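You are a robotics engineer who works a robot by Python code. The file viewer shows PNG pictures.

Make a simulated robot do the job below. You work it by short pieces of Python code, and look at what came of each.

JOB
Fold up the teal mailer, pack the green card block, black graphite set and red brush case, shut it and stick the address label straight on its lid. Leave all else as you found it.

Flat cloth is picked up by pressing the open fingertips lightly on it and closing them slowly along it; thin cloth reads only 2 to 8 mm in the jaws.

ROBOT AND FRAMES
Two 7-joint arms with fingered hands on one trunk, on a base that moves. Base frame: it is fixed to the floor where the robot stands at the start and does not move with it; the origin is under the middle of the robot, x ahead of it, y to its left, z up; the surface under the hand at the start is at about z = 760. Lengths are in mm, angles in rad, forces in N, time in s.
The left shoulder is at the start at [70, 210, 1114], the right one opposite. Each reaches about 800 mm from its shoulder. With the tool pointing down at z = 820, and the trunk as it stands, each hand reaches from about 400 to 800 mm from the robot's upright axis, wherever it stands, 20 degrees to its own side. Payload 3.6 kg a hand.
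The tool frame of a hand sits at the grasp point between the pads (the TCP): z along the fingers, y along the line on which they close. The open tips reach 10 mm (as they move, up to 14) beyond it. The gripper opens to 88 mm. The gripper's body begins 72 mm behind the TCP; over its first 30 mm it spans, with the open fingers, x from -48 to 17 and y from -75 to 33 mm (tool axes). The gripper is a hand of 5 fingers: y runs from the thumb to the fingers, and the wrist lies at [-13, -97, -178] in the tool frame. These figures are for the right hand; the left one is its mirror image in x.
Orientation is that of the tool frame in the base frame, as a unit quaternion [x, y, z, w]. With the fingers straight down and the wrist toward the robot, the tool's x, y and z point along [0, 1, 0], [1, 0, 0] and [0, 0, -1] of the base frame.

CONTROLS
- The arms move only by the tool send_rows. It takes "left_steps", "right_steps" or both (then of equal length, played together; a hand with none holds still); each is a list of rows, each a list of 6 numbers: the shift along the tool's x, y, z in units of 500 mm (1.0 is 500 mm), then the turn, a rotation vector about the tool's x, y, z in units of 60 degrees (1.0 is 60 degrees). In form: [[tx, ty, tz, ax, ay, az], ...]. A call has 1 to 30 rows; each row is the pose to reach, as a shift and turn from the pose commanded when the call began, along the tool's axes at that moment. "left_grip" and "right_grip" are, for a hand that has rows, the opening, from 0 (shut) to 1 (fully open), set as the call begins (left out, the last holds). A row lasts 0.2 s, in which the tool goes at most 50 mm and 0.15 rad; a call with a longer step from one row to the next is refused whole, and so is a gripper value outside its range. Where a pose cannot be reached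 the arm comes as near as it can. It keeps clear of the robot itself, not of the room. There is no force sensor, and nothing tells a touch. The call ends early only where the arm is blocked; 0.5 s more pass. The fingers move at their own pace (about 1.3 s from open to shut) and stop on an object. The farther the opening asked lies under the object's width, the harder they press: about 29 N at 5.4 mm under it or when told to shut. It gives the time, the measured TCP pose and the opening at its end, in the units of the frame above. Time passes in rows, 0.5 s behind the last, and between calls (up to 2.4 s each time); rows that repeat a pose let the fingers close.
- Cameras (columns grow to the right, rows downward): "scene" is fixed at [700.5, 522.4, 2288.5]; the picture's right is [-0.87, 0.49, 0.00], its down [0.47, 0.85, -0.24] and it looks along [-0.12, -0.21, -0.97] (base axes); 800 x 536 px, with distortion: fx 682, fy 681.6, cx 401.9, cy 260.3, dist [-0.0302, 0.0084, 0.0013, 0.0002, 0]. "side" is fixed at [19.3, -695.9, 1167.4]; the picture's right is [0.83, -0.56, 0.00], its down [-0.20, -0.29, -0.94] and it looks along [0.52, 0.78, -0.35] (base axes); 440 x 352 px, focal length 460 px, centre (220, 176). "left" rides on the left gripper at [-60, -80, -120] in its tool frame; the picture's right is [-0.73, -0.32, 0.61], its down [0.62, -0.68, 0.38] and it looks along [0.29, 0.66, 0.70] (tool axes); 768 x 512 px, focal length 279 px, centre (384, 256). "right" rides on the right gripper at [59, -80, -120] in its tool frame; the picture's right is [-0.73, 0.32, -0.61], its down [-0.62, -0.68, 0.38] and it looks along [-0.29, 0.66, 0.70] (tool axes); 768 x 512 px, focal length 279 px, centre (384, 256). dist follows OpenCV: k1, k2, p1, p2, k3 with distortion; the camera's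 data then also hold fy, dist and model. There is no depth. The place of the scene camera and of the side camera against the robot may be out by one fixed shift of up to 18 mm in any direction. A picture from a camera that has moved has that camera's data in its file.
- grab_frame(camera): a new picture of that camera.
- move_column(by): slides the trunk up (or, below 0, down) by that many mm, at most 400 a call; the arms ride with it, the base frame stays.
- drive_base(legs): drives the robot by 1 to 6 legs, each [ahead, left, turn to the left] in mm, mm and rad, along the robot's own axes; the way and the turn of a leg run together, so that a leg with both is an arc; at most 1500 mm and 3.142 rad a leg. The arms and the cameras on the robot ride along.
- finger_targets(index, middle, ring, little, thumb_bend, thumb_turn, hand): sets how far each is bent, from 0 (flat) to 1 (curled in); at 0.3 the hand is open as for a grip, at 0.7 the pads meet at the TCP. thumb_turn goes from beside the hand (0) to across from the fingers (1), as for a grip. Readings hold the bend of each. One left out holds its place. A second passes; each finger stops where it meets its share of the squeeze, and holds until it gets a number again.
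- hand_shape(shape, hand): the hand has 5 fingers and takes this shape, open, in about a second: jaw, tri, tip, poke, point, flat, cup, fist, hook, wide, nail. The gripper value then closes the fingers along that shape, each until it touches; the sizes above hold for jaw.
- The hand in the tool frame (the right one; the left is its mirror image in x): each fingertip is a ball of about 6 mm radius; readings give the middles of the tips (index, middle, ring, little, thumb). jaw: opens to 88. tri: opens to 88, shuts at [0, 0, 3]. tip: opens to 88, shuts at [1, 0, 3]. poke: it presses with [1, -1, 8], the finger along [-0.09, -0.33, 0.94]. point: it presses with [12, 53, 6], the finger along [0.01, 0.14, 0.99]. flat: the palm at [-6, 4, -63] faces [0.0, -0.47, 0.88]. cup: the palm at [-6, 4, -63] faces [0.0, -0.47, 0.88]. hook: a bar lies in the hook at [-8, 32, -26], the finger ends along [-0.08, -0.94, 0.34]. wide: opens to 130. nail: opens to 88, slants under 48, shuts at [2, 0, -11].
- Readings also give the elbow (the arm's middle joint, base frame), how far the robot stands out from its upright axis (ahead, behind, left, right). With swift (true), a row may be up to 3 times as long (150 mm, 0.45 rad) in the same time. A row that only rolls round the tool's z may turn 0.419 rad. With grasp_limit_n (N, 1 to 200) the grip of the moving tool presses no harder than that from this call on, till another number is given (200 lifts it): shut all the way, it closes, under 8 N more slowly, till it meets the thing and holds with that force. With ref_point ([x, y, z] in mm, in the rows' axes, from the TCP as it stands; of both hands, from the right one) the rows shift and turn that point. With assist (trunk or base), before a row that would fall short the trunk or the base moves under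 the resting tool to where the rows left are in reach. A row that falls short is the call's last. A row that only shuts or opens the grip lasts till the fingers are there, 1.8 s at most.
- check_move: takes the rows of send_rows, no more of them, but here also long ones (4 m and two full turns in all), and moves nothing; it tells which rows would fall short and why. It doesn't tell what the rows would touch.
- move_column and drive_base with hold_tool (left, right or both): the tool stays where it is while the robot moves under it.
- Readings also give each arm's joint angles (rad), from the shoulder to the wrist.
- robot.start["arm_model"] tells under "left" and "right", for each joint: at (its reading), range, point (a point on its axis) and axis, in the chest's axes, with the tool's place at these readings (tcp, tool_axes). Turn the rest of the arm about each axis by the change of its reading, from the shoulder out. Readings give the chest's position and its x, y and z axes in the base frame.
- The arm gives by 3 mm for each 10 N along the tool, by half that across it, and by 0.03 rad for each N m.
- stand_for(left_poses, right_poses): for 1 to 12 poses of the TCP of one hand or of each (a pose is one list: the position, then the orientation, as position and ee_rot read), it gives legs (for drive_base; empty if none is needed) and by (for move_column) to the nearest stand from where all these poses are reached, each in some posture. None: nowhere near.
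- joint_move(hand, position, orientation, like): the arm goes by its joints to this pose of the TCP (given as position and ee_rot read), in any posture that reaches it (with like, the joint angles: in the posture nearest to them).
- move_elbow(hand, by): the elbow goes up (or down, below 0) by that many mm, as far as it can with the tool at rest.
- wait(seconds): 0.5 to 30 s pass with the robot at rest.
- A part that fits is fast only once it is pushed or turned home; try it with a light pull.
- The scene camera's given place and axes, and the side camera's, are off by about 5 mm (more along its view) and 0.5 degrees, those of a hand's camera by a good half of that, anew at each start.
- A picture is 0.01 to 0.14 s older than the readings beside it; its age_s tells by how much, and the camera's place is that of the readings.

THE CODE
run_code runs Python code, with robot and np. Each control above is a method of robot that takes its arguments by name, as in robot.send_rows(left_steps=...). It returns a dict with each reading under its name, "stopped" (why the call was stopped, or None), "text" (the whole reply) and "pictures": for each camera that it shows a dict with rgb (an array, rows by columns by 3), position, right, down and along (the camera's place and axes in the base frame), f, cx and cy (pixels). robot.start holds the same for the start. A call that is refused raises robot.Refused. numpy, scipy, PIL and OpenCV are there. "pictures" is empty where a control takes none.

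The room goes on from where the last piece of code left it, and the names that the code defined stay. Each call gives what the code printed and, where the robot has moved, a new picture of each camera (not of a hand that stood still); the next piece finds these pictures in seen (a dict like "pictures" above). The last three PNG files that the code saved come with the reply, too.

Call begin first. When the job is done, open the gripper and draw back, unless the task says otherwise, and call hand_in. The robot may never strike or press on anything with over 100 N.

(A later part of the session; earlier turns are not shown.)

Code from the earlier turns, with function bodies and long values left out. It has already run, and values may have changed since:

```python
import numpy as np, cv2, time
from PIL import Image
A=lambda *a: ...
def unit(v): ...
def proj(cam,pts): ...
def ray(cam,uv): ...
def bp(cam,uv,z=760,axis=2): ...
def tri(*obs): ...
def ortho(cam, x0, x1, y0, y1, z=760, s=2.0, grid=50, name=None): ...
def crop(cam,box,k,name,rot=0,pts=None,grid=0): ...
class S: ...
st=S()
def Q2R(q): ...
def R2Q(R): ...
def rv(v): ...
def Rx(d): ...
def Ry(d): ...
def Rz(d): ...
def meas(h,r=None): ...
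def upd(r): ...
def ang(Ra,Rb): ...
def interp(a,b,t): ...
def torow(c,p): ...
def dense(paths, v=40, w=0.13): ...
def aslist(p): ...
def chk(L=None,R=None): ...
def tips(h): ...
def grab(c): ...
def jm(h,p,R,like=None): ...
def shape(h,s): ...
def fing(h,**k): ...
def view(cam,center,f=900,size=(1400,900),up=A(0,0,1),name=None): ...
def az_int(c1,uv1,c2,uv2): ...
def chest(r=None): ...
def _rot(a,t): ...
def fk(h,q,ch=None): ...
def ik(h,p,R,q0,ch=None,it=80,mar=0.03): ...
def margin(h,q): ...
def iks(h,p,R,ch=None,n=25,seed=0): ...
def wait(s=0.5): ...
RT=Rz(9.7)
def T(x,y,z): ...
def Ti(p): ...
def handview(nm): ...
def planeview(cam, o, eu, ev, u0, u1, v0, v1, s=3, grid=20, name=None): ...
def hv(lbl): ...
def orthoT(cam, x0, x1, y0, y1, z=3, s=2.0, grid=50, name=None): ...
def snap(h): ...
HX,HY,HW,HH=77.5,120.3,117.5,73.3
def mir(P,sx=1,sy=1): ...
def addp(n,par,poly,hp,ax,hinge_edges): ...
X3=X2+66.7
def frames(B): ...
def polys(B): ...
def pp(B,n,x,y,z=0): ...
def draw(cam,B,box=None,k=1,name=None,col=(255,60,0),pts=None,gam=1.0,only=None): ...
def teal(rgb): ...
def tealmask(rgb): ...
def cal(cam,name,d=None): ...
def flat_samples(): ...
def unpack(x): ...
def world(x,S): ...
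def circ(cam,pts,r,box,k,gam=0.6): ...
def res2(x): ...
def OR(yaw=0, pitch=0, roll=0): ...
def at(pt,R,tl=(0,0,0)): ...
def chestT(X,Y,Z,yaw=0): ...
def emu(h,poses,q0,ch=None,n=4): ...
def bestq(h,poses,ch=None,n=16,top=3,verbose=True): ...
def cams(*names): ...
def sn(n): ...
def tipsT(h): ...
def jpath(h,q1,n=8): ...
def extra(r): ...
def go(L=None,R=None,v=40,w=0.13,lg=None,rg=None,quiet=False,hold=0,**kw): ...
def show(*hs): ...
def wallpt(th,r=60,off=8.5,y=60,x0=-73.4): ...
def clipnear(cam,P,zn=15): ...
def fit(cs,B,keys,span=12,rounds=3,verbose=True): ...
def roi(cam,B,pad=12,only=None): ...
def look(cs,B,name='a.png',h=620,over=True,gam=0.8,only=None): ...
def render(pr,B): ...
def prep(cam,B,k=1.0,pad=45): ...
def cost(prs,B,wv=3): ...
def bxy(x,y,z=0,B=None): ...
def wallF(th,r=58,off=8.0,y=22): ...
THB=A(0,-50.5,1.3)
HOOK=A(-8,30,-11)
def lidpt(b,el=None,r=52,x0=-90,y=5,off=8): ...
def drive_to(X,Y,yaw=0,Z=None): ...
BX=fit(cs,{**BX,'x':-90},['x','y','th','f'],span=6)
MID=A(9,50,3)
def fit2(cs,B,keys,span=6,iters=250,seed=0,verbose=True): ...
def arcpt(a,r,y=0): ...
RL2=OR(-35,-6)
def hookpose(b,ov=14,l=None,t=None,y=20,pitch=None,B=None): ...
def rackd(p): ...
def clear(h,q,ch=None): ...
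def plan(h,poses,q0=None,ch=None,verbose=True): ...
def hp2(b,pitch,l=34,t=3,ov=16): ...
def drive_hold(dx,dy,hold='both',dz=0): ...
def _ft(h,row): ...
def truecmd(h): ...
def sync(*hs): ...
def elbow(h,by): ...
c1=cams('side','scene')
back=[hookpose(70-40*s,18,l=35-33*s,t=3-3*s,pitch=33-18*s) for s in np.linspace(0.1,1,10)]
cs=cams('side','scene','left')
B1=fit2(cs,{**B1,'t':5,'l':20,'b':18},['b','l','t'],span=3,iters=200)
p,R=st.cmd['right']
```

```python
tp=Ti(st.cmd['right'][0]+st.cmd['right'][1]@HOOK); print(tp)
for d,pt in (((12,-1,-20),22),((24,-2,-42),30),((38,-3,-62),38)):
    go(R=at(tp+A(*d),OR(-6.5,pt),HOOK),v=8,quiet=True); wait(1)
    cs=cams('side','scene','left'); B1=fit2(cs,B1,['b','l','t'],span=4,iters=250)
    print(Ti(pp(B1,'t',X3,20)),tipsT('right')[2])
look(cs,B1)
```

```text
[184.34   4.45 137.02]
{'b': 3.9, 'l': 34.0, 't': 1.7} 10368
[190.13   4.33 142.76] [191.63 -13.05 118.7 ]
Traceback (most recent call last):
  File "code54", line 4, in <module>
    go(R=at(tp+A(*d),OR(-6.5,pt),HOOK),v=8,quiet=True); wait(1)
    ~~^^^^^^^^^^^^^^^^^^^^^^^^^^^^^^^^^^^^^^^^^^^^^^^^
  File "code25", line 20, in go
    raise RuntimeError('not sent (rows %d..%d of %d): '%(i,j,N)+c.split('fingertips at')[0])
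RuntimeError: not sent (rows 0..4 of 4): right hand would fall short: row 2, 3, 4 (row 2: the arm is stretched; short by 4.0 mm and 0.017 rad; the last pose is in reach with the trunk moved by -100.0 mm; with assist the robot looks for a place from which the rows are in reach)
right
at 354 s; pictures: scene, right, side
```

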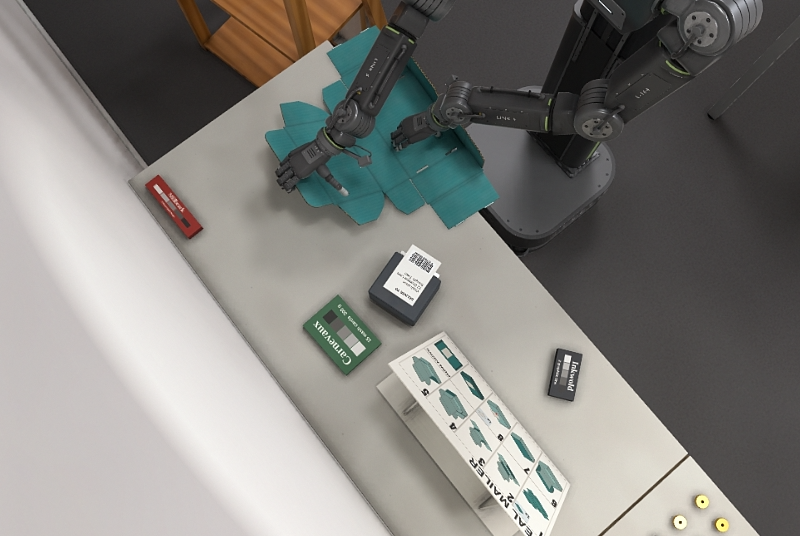

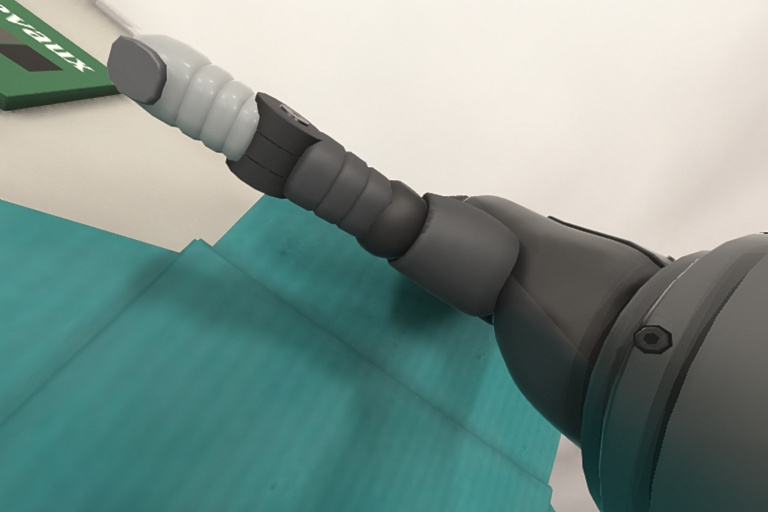

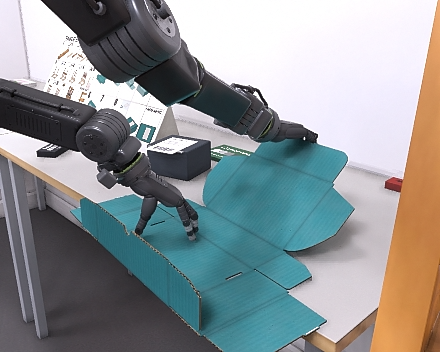

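```python
go(R=at(tp+A(8,0,10),OR(-6.5,22),HOOK),v=8,quiet=True)
fing('right',index=0.3,middle=0.3,ring=0.3,little=0.3); wait(1)
cs=cams('side','scene','left'); B1=fit2(cs,B1,['b','l','t'],span=8,iters=300); print(Ti(pp(B1,'t',X3,20)),tipsT('right')[2])
go(R=[at(tp+A(8,0,50),OR(-6.5,22),HOOK),at(tp+A(-20,0,130),OR(-6.5,22),HOOK)],v=10); wait(1)
cs=cams('side','scene','left'); B1=fit2(cs,B1,['b','l','t'],span=8,iters=300); print(Ti(pp(B1,'t',X3,20)))
look(cs,B1)
```

```text
{'b': 15.3, 'l': 21.0, 't': -0.1} 10177
[192.84   4.02 150.37] [215.06 -13.29 144.58]
right T [142.   14.9 246.6] err [ 0.3 -0.2  1. ] rot [-0.   0.  -0.1] w 130.3 q [ 0.61  0.42 -0.76  1.49 -0.09 -0.97  0.96] elb [-262. -137.  366.]
{'b': 12.8, 'l': 20.8, 't': -1.6} 6706
[200.24   3.17 137.58]
at 362 s; pictures: scene, right, side, a.png
```

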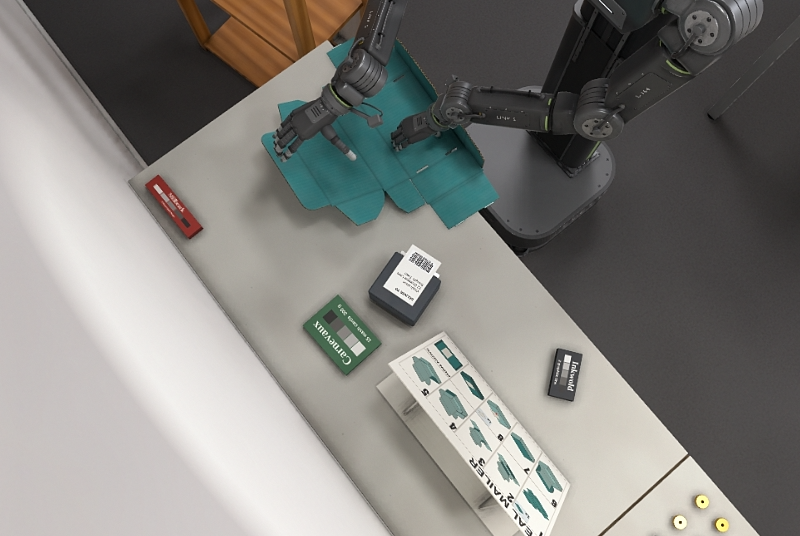

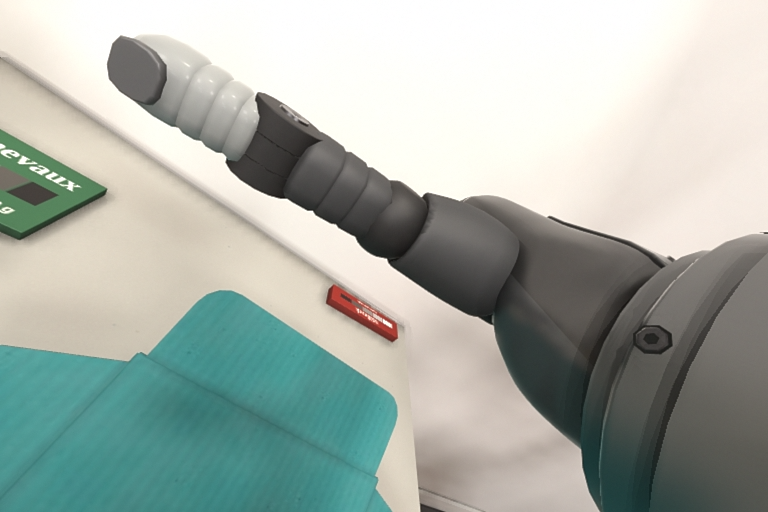

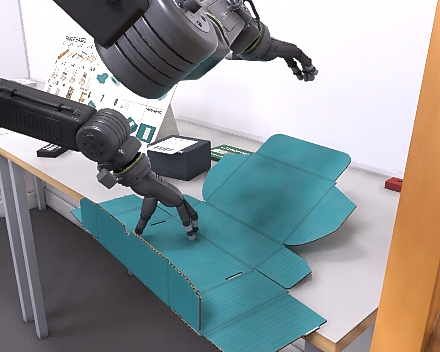

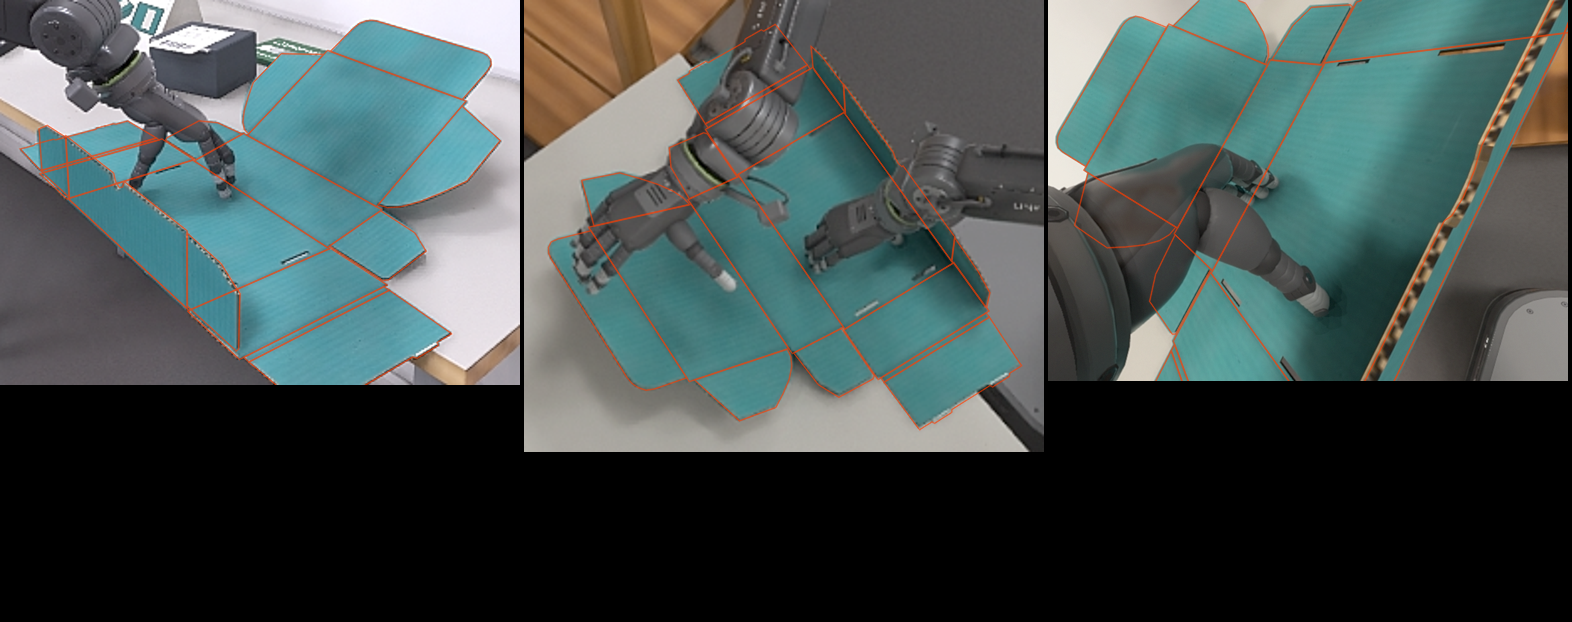

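```python
BX.update({k:B1[k] for k in ('x','y','th','b','l','t')})
sa=cs[0]
wait(20)
cs=cams('side','scene','left'); B1=fit2(cs,BX,['b','l','t','f'],span=2,iters=250); print(Ti(pp(B1,'t',X3,20)))
Image.fromarray(np.hstack([draw(sa,BX,(180,120,380,300),3.8),draw(cs[0],BX,(180,120,380,300),3.8)])).save('a.png')
```

```text
{'b': 13.8, 'l': 19.0, 't': -0.5, 'f': 92.3} 6526
[200.85   3.1  137.45]
at 382 s; pictures: scene, side, a.png
```

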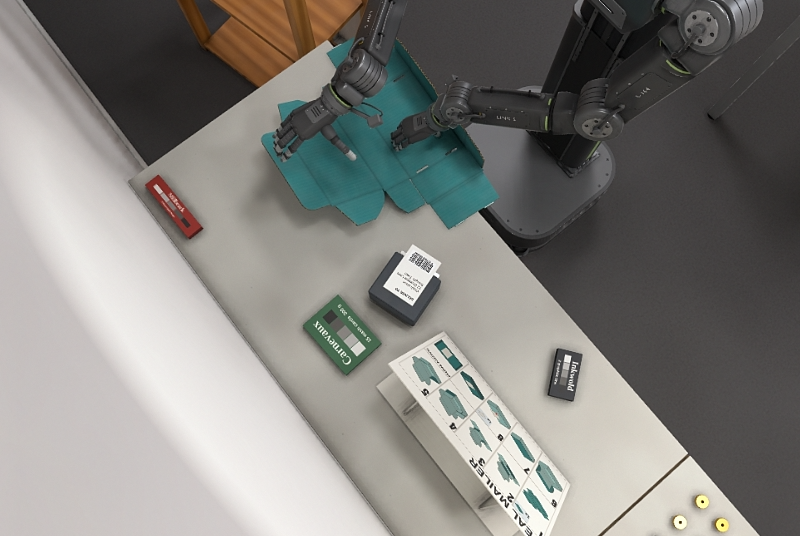

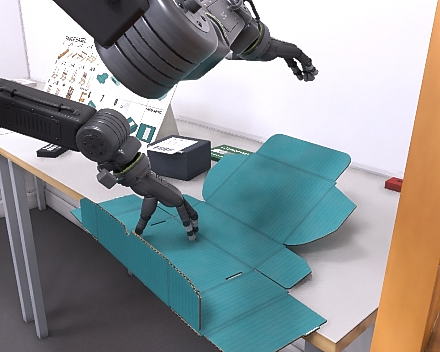

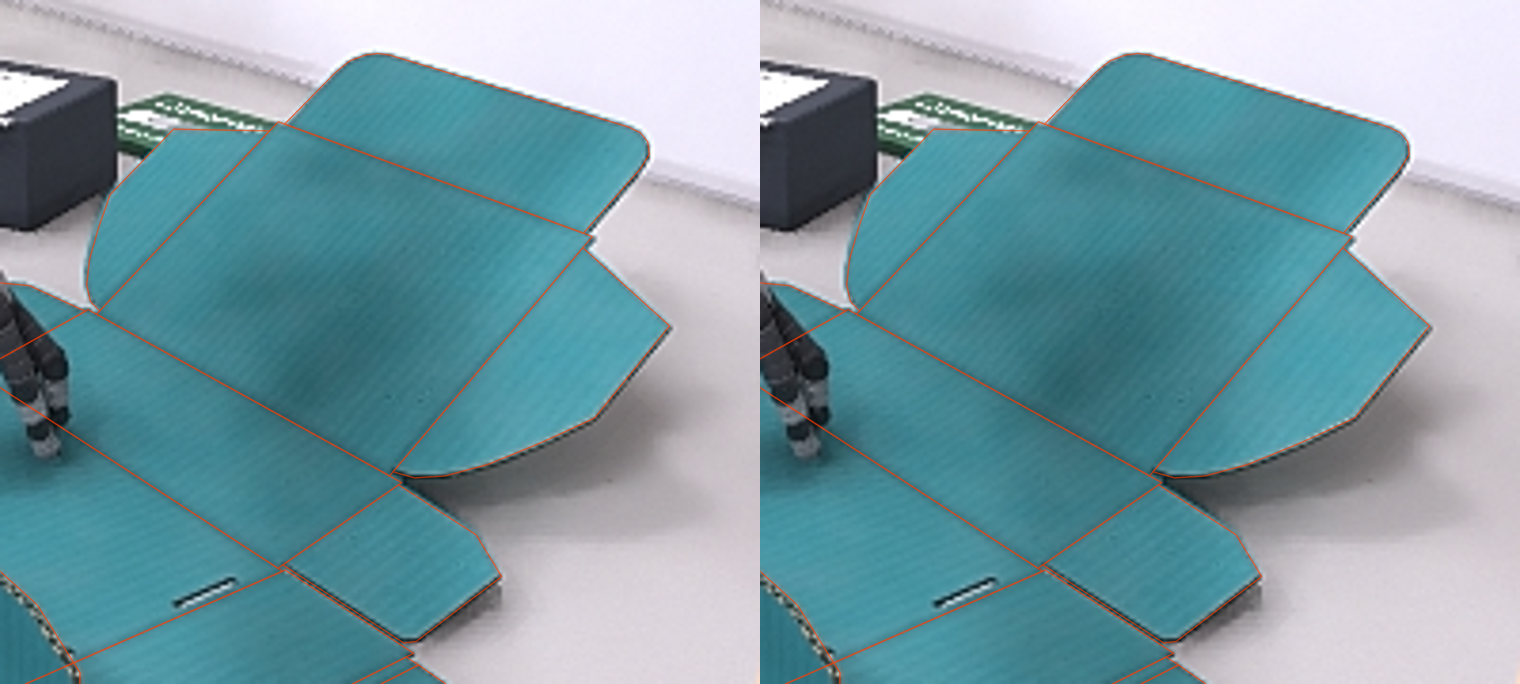

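```python
BX.update({k:B1[k] for k in ('b','l','t','f')})
shape('right','jaw')
go(L=[at(bxy(45,28,30),RL2,MID),at(bxy(45,28,130),OR(-30,10),MID),at((-30,150,170),OR(-20,20),MID)],R=at((100,-40,260),OR(0,20),HOOK),v=25)
drive_to(-600,150,Z=540)
RL=OR(-25,22); RR=OR(0,22)
go(L=at((-228,115,130),RL,THB),R=at((-245,-70,130),RR,THB),lg=1.0,rg=1.0)
cs=cams('side','scene'); B1=fit2(cs,BX,['x','y','th'],span=2,iters=100); look(cs,B1); print(bxy(-80,100),bxy(-80,-90))
```

```text
left T [-78.3 157.4 154.7] err [-0.1 -0.5 -1. ] rot [-0.1 -0.  -0. ] w 85.8 q [ 0.11  0.3  -0.94  1.83 -0.43 -0.88  0.86] elb [-389.  460.  291.]
right T [ 76.9 -32.  238.1] err [ 1.3 -0.  -1.3] rot [0.1 0.1 0. ] w 84.8 q [ 0.44  0.69 -0.73  1.76  0.07 -0.9   0.91] elb [-318. -211.  376.]
[]
chest [-594.25  152.81  541.8 ] -0.30349215985449796
left T [-164.7  128.1  104.9] err [-0.7 -0.  -0. ] rot [-0.  -0.1  0.1] w 85.8 q [ 0.11  0.29 -0.94  1.83 -0.43 -0.88  0.86] elb [-476.  428.  246.]
right T [ -9.  -60.1 189.7] err [-0.3 -0.1  0. ] rot [-0.   0.1  0. ] w 84.8 q [ 0.44  0.69 -0.73  1.76  0.07 -0.9   0.91] elb [-405. -240.  326.]
left T [-184.6   95.   149. ] err [ 1.4 -0.5 -1.1] rot [-0.2 -0.  -0.1] w 85.8 q [ 0.13  0.28 -0.99  1.96 -0.39 -0.96  0.77] elb [-473.  423.  244.]
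right T [-196.9  -69.9  148.3] err [ 1.8  0.1 -1.8] rot [ 0.2 -0.3  0.1] w 84.8 q [-0.23  0.91 -0.6   2.22 -0.45 -0.9   1.29] elb [-556. -290.  339.]
{'x': -125.8, 'y': 22.0, 'th': -6.2} 21348
(np.float64(-199.54292432549147), np.float64(129.5559838904647), 0) (np.float64(-221.19531240639418), np.float64(-59.20623184773325), 0)
at 392 s; pictures: scene, right, left, side, a.png
```

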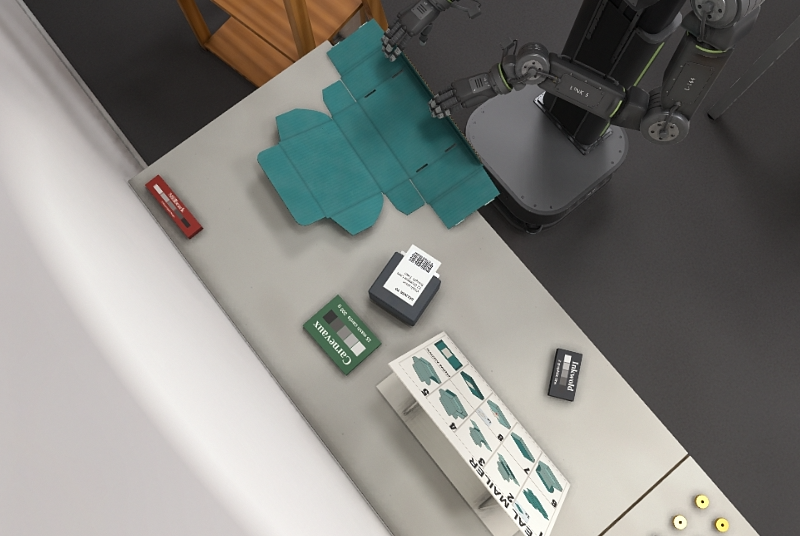

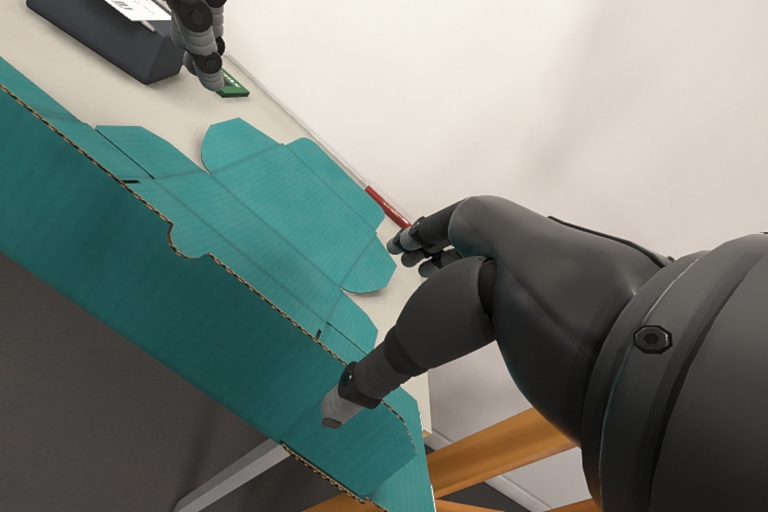

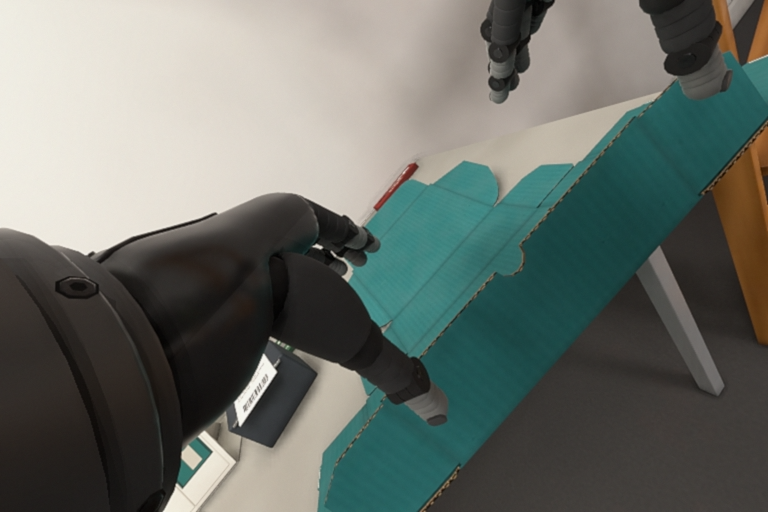

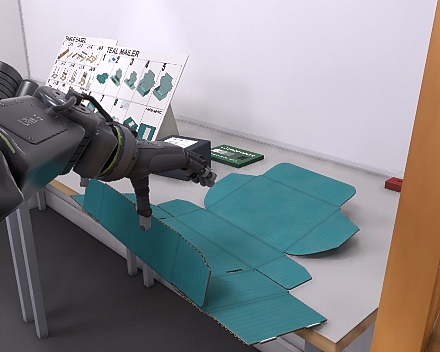

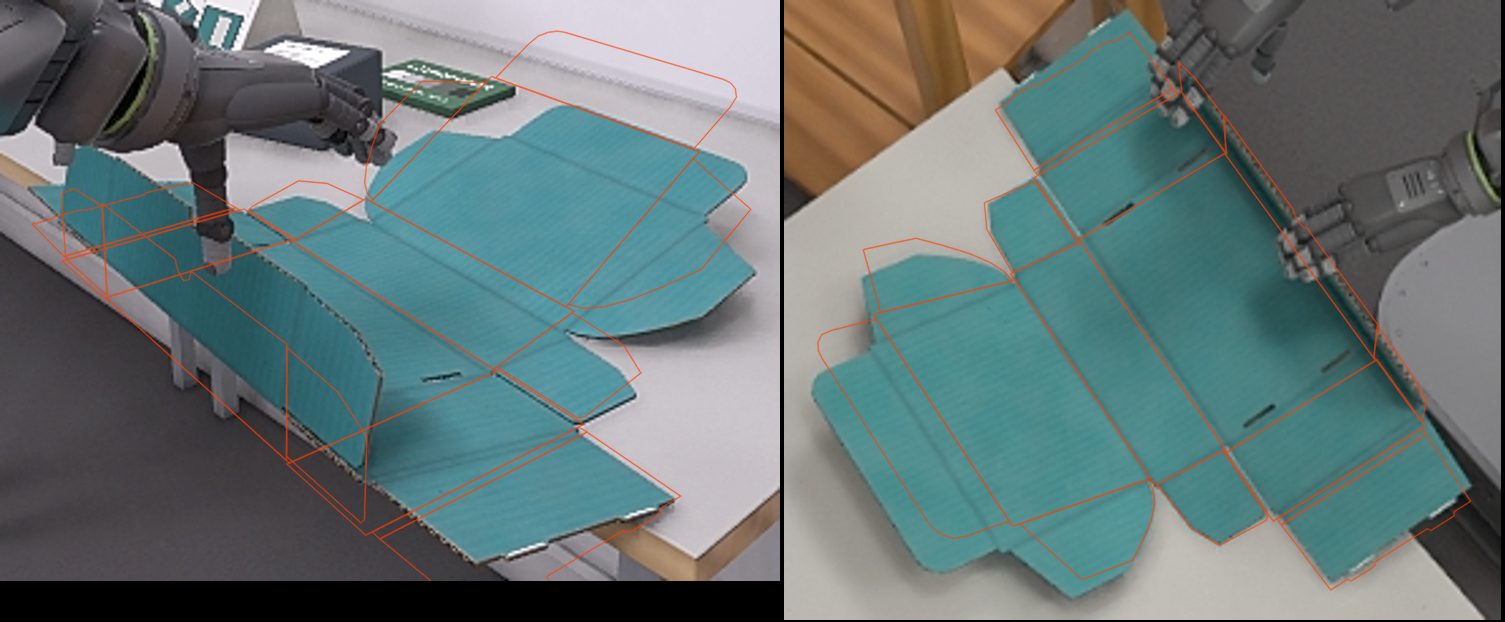

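```python
B1=fit2(cs,{**BX,'ry':13,'z':20,'x':-130},['x','y','th','ry','z','b','l'],span=4,iters=400); look(cs,B1)
print([np.round(Ti(pp(B1,'f',-HX-r,y,-8.5))) for y in (95,-90) for r in (0,30,73)])
```

```text
{'x': -129.1, 'y': 20.1, 'th': -6.5, 'ry': 12.7, 'z': 19.6, 'b': 12.7, 'l': 17.2} 4958
[array([-202.,  124.,   39.]), array([-194.,  123.,   68.]), array([-183.,  122.,  109.]), array([-223.,  -60.,   39.]), array([-215.,  -61.,   68.]), array([-204.,  -62.,  109.])]
at 392 s; pictures: a.png
```

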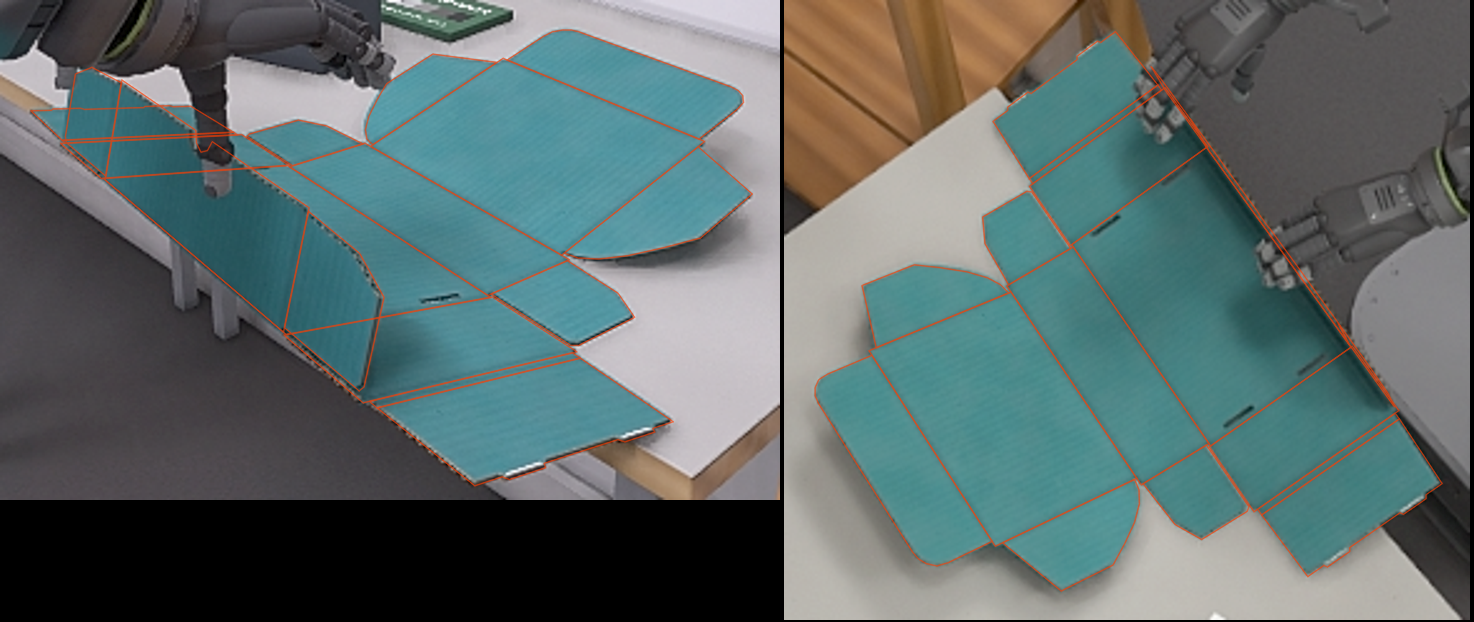

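```python
BX=B1
go(L=at((-222,115,70),RL,THB),R=at((-240,-70,70),RR,THB),v=15,quiet=True)
go(L=[at((-222,115,70),RL,THB),at((-92,113,70),RL,THB)],R=[at((-222,-70,70),RR,THB),at((-92,-72,70),RR,THB)],v=8); wait()
go(L=[at((-110,113,70),RL,THB),at((-115,113,140),RL,THB)],R=[at((-110,-72,70),RR,THB),at((-115,-72,140),RR,THB)],v=20)
cs=cams('side','scene'); BX=fit2(cs,{**BX,'x':-25,'th':0,'y':22},['x','y','th','ry','z','b','l','f'],span=3,iters=400); look(cs,BX)
```

```text
left T [-48.7  93.6  91.3] err [1.3 0.2 1.2] rot [-0.1 -0.1  0.1] w 85.8 q [ 0.42  0.14 -0.94  1.35 -0.24 -0.61  0.79] elb [-383.  383.  268.]
right T [-46.7 -73.1  90.7] err [-1.  -1.1  0.6] rot [ 0.2 -0.1  0.1] w 84.8 q [ 0.24  0.65 -0.74  1.61 -0.27 -0.65  1.14] elb [-446. -232.  298.]
left T [-72.9  93.5 161.3] err [0.1 0.1 1.2] rot [-0.1 -0.1  0.1] w 85.8 q [ 0.43  0.22 -0.96  1.67 -0.14 -0.87  0.73] elb [-386.  406.  269.]
right T [-69.9 -72.7 160. ] err [-1.3 -0.7 -0.1] rot [ 0.2 -0.1  0.1] w 84.8 q [ 0.23  0.8  -0.72  1.91 -0.13 -0.85  1.1 ] elb [-455. -266.  326.]
{'x': -15.5, 'y': 16.2, 'th': -0.1, 'ry': 11.9, 'z': 16.7, 'b': 14.2, 'l': 14.3, 'f': 101.9} 3821
at 400 s; pictures: scene, right, left, side, a.png
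```

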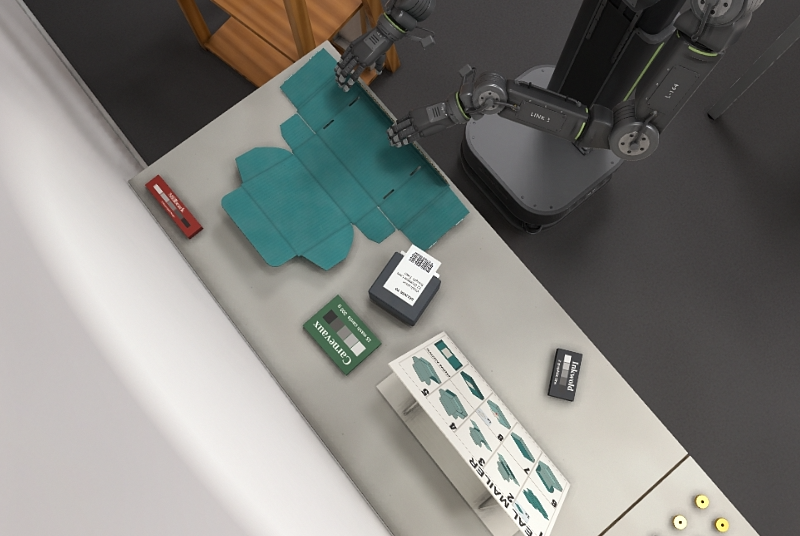

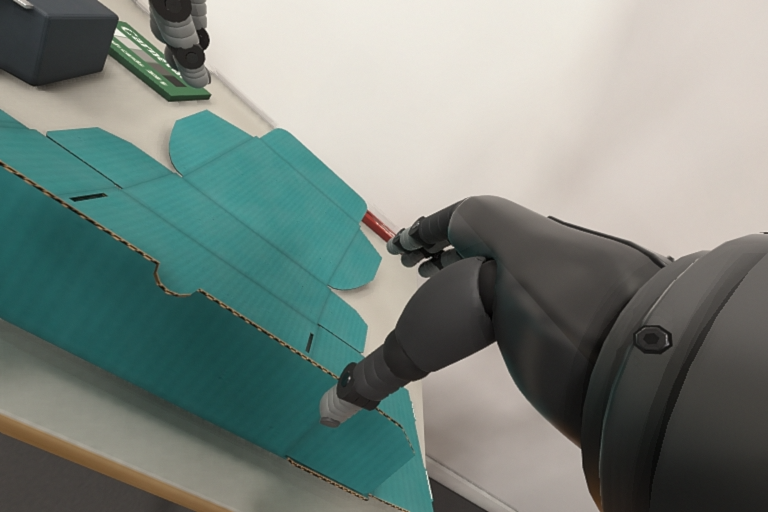

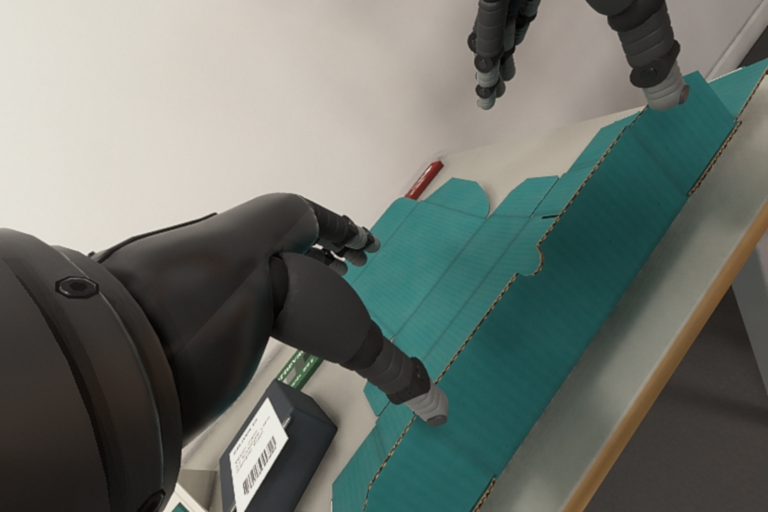

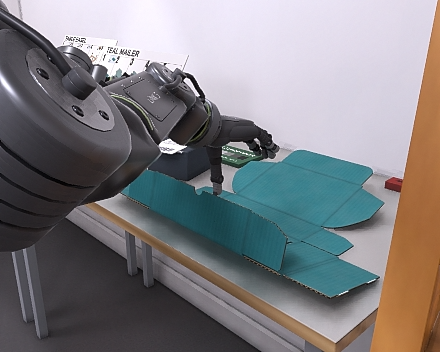

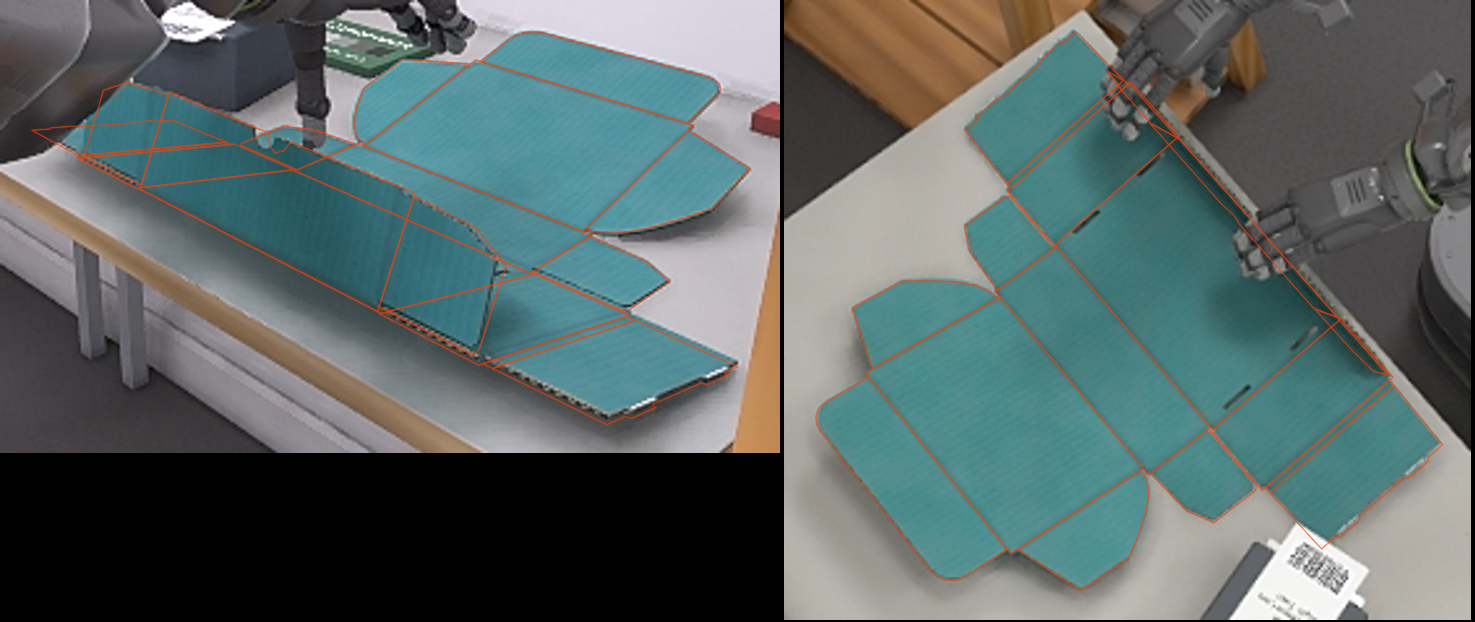

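```python
go(L=at((-150,250,170),OR(-20,10),THB),R=at((-60,-10,230),OR(0,20),HOOK))
drive_to(-435,160,Z=540)
RLh=OR(-20,0)
go(L=at(bxy(-15,238,110),RLh),v=30)
go(L=at(bxy(-15,238,45),RLh),v=15,quiet=True)
go(L=at(bxy(-17,238,6),RLh),v=6); print(tipsT('left'))
shape('right','hook'); wait(); fing('right',thumb_bend=0,thumb_turn=0,little=0.42); wait(1); print(st.last['right_fingertips'])
cs=cams('side','scene'); BX=fit2(cs,{**BX,'ry':0,'z':2.5,'f':92,'x':-17},['x','y','th','b','l','t','f'],span=3,iters=400); look(cs,BX); print(Ti(pp(BX,'t',X3,0)))
```

```text
left T [-99.5 231.  181. ] err [ 4.  -2.1  1. ] rot [ 0.1 -0.1 -0.4] w 85.8 q [ 0.4   0.57 -0.84  1.98  0.21 -1.1   0.66] elb [-402.  510.  299.]
right T [-86.2  -3.1 211.1] err [-1.7 -1.1  1.7] rot [-0.1 -0.1 -0.1] w 84.8 q [ 0.32  0.67 -0.77  2.09 -0.09 -1.18  1.  ] elb [-433. -233.  309.]
[]
chest [-433.4   157.27  540.4 ] -0.41808371888066276
left T [ 59.9 237.3 180.5] err [-0.5  0.8 -0.7] rot [-0.   0.2  0. ] w 85.8 q [ 0.4   0.57 -0.84  1.98  0.21 -1.1   0.66] elb [-241.  515.  302.]
right T [ 74.9   2.  209.9] err [-0.3 -0.2 -1.4] rot [ 0.1  0.  -0. ] w 84.8 q [ 0.32  0.67 -0.77  2.09 -0.09 -1.17  1.  ] elb [-269. -232.  308.]
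left T [-29.2 254.9 108.2] err [ 0.7  0.6 -1.8] rot [ 0.  -0.  -0.3] w 85.8 q [ 0.2   0.64 -0.89  2.05  0.16 -1.12  0.71] elb [-291.  535.  291.]
left T [-32.1 253.1  10. ] err [-0.2 -1.1  4. ] rot [-0.3 -1.  -0.1] w 85.2 q [ 0.14  0.55 -0.93  1.72  0.01 -0.82  0.74] elb [-312.  507.  273.]
[[ 12.8  231.17   9.62]
 [ 17.89 245.28   7.72]
 [ 24.31 258.37  11.35]
 [ 23.58 270.56  25.97]
 [-79.22 270.68   7.97]]
[[6.8, 27.8, -15.0], [-7.4, 30.7, -7.8], [-23.9, 26.1, -12.5], [-39.2, 34.4, -10.3], [89.9, -38.6, -75.7]]
{'x': -17.1, 'y': 16.1, 'th': -0.1, 'b': 13.0, 'l': 16.5, 't': -1.0, 'f': 91.1} 4468
[322.14  15.64 125.1 ]
at 414 s; pictures: scene, right, left, side, a.png
```

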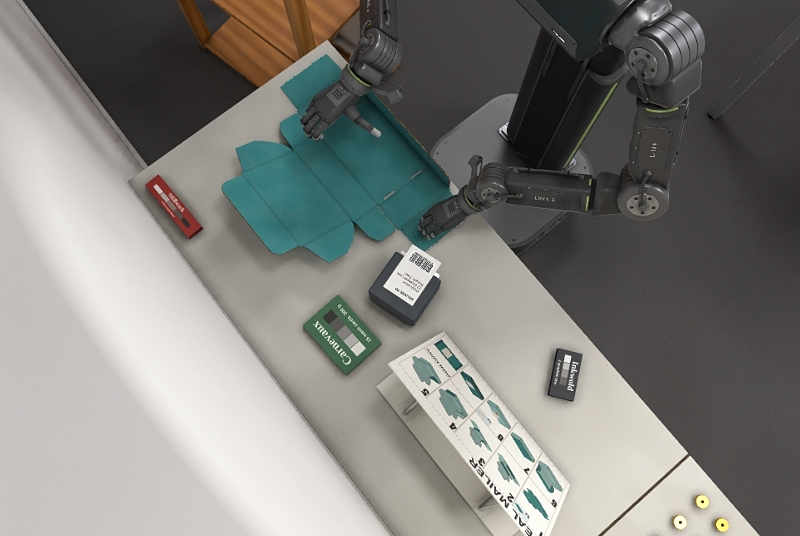

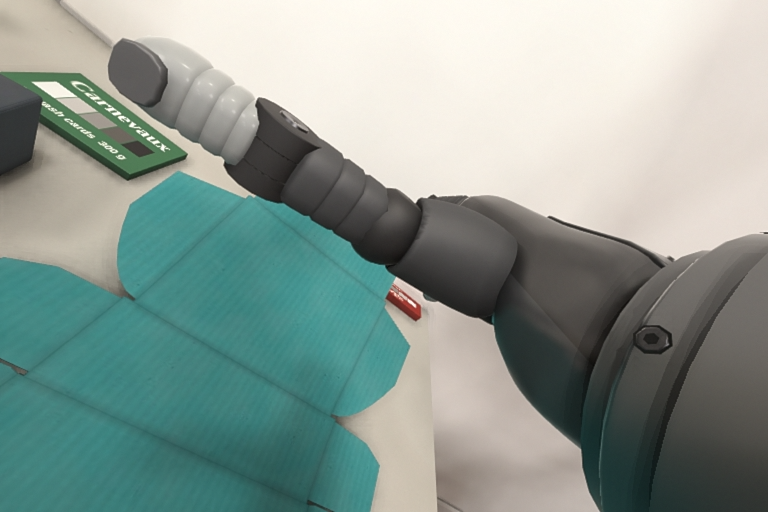

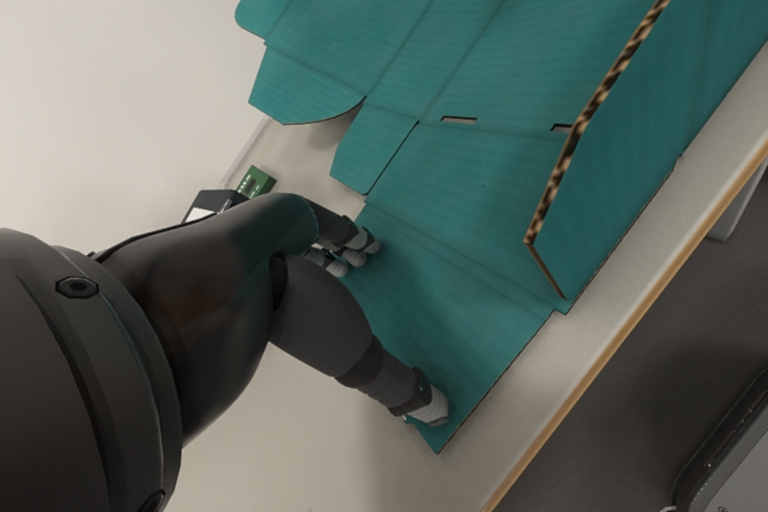

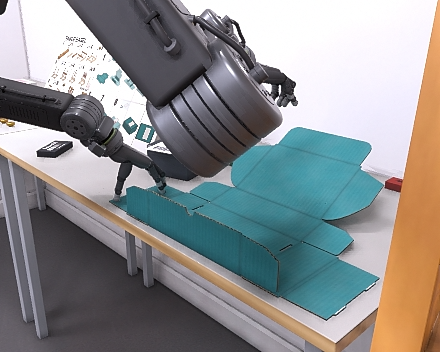

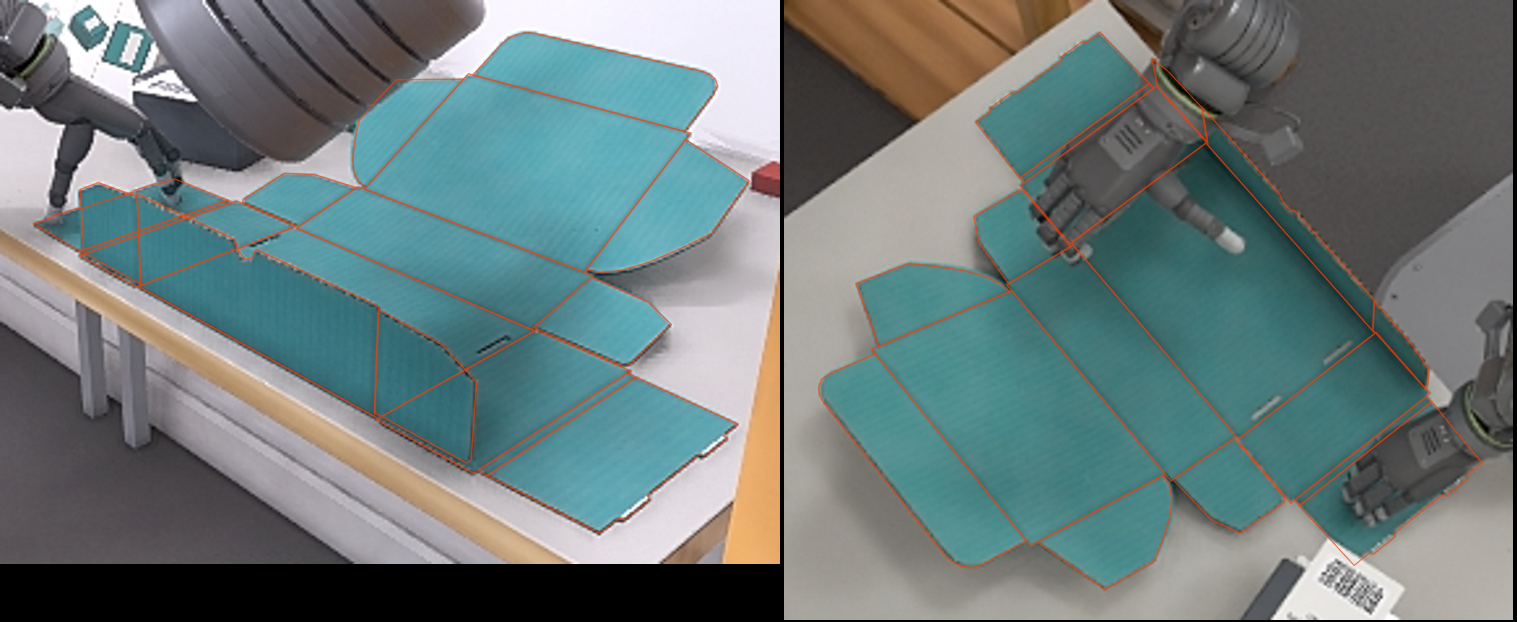

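```python
BX.update(ry=0,z=2.5)
ap=[at((250,45,200),OR(0,5),HOOK),at((342,45,170),OR(0,0),HOOK),at((342,45,112),OR(0,0),HOOK)]
print(chk(R=ap).split('fingertips')[0])
def hk(b,l,ov,pitch,t=1,y=30,off=-11): 
    return at(Ti(pp({**BX,'b':b,'l':l,'t':t},'t',X3-ov,y,off)),OR(BX['th'],pitch),HOOK)
path=[hk(13,16.5,4,0),hk(17,19,7,0),hk(21,22,10,2),hk(25,25,12,4),hk(29,29,13,7),hk(33,32,14,10),hk(37,34,15,12),hk(42,35,16,15),hk(47,35,16,18),hk(52,35,16,20)]
print([np.round(Ti(p[0]+p[1]@HOOK)) for p in path])
plan('right',ap+path);
```

```text
right hand would fall short: row 2, 3 (row 2: the arm is stretched; short by 20.0 mm and 0.017 rad; the last pose is in reach with the trunk moved by -150.0 mm; with assist the robot looks for a place from which the rows are in reach)
right 
[array([323.,  46., 116.]), array([307.,  46., 140.]), array([288.,  46., 163.]), array([267.,  46., 185.]), array([242.,  46., 207.]), array([217.,  46., 223.]), array([195.,  46., 235.]), array([170.,  46., 246.]), array([149.,  46., 255.]), array([126.,  46., 262.])]
right err 195.7/17.1 margins [1.64 0.08 1.08 0.   1.98 0.24 2.09] rack 91 end q [ 1.2  -0.32 -1.48  0.04  0.61 -0.7   0.89] elb [-106.   70.  442.]
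at 414 s; pictures: scene, side
```

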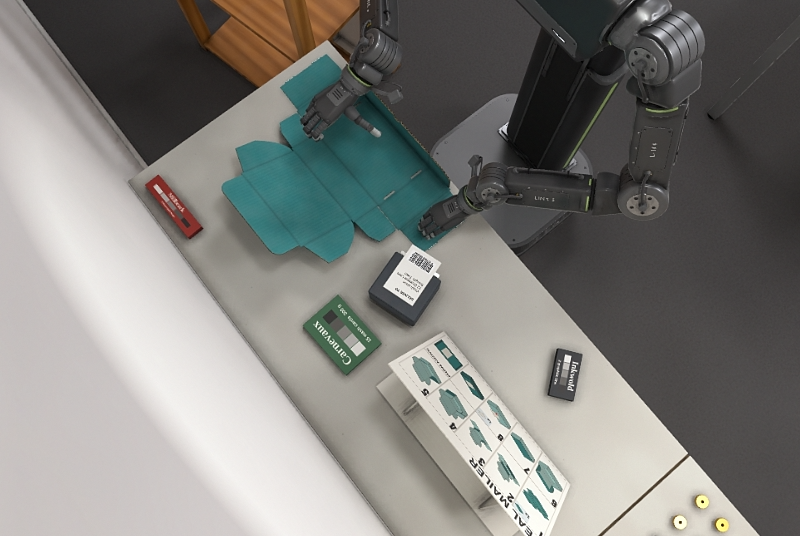

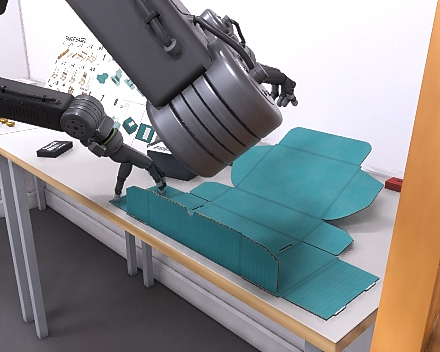

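```python
Lhold=st.cmd['left']
go(R=at((260,45,200),OR(0,8),HOOK))
drive_hold(62,0); sync(); go(L=Lhold,v=4)
ap=[at((342,45,175),OR(0,3),HOOK),at((342,45,112),OR(0,3),HOOK)]
go(R=ap,v=20)
go(R=path[:5],v=8); wait()
cs=cams('side','scene'); B1=fit2(cs,{**BX,'b':28,'l':28},['x','y','th','b','l','t'],span=3,iters=300); look(cs,B1); print(Ti(pp(B1,'t',X3,30)),tipsT('right')[:4])
```

```text
right T [233.5  53.2 183.9] err [ 1.7  0.2 -1. ] rot [-0.2  0.  -0. ] w 108.2 q [ 0.8   0.26 -0.83  1.21  0.22 -1.03  0.73] elb [-138. -111.  342.]
[]
chest [-372.  159.  540.] rack 112
left T [-32.2 255.   11.1] err [-0.3  0.7  5.1] rot [-0.2 -0.8 -0.1] w 78.4 q [-0.02  0.61 -0.93  1.87 -0.15 -0.85  0.83] elb [-291.  522.  277.]
right T [234.5  52.2 182.3] err [ 2.6 -0.8 -2.6] rot [-0.2  0.  -0. ] w 108.2 q [ 0.64  0.37 -0.82  1.54  0.15 -1.17  0.81] elb [-118. -145.  317.]
left T [-32.1 254.5  10.1] err [-0.2  0.3  4.1] rot [-0.2 -0.9  0.1] w 81.2 q [-0.02  0.6  -0.93  1.86 -0.15 -0.86  0.83] elb [-292.  522.  276.]
right T [310.7  53.8  99.6] err [-1.9  0.8  0.2] rot [-0.3  0.   0.1] w 108.2 q [ 0.86  0.07 -0.82  0.67  0.25 -0.74  0.61] elb [-62. -56. 359.]
right T [213.9  54.2 191.5] err [ 0.6  0.5 -0.6] rot [-0.   0.2  0.4] w 108.2 q [ 0.62  0.39 -0.81  1.63  0.17 -1.25  0.81] elb [-123. -153.  315.]
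{'x': -18.7, 'y': 15.8, 'th': -0.5, 'b': 27.1, 'l': 33.0, 't': -2.7} 7179
[235.47  43.37 223.25] [[239.49  60.46 210.81]
 [243.3   46.28 204.02]
 [238.29  29.75 208.19]
 [247.97  13.31 206.41]]
at 427 s; pictures: scene, right, side, a.png
```

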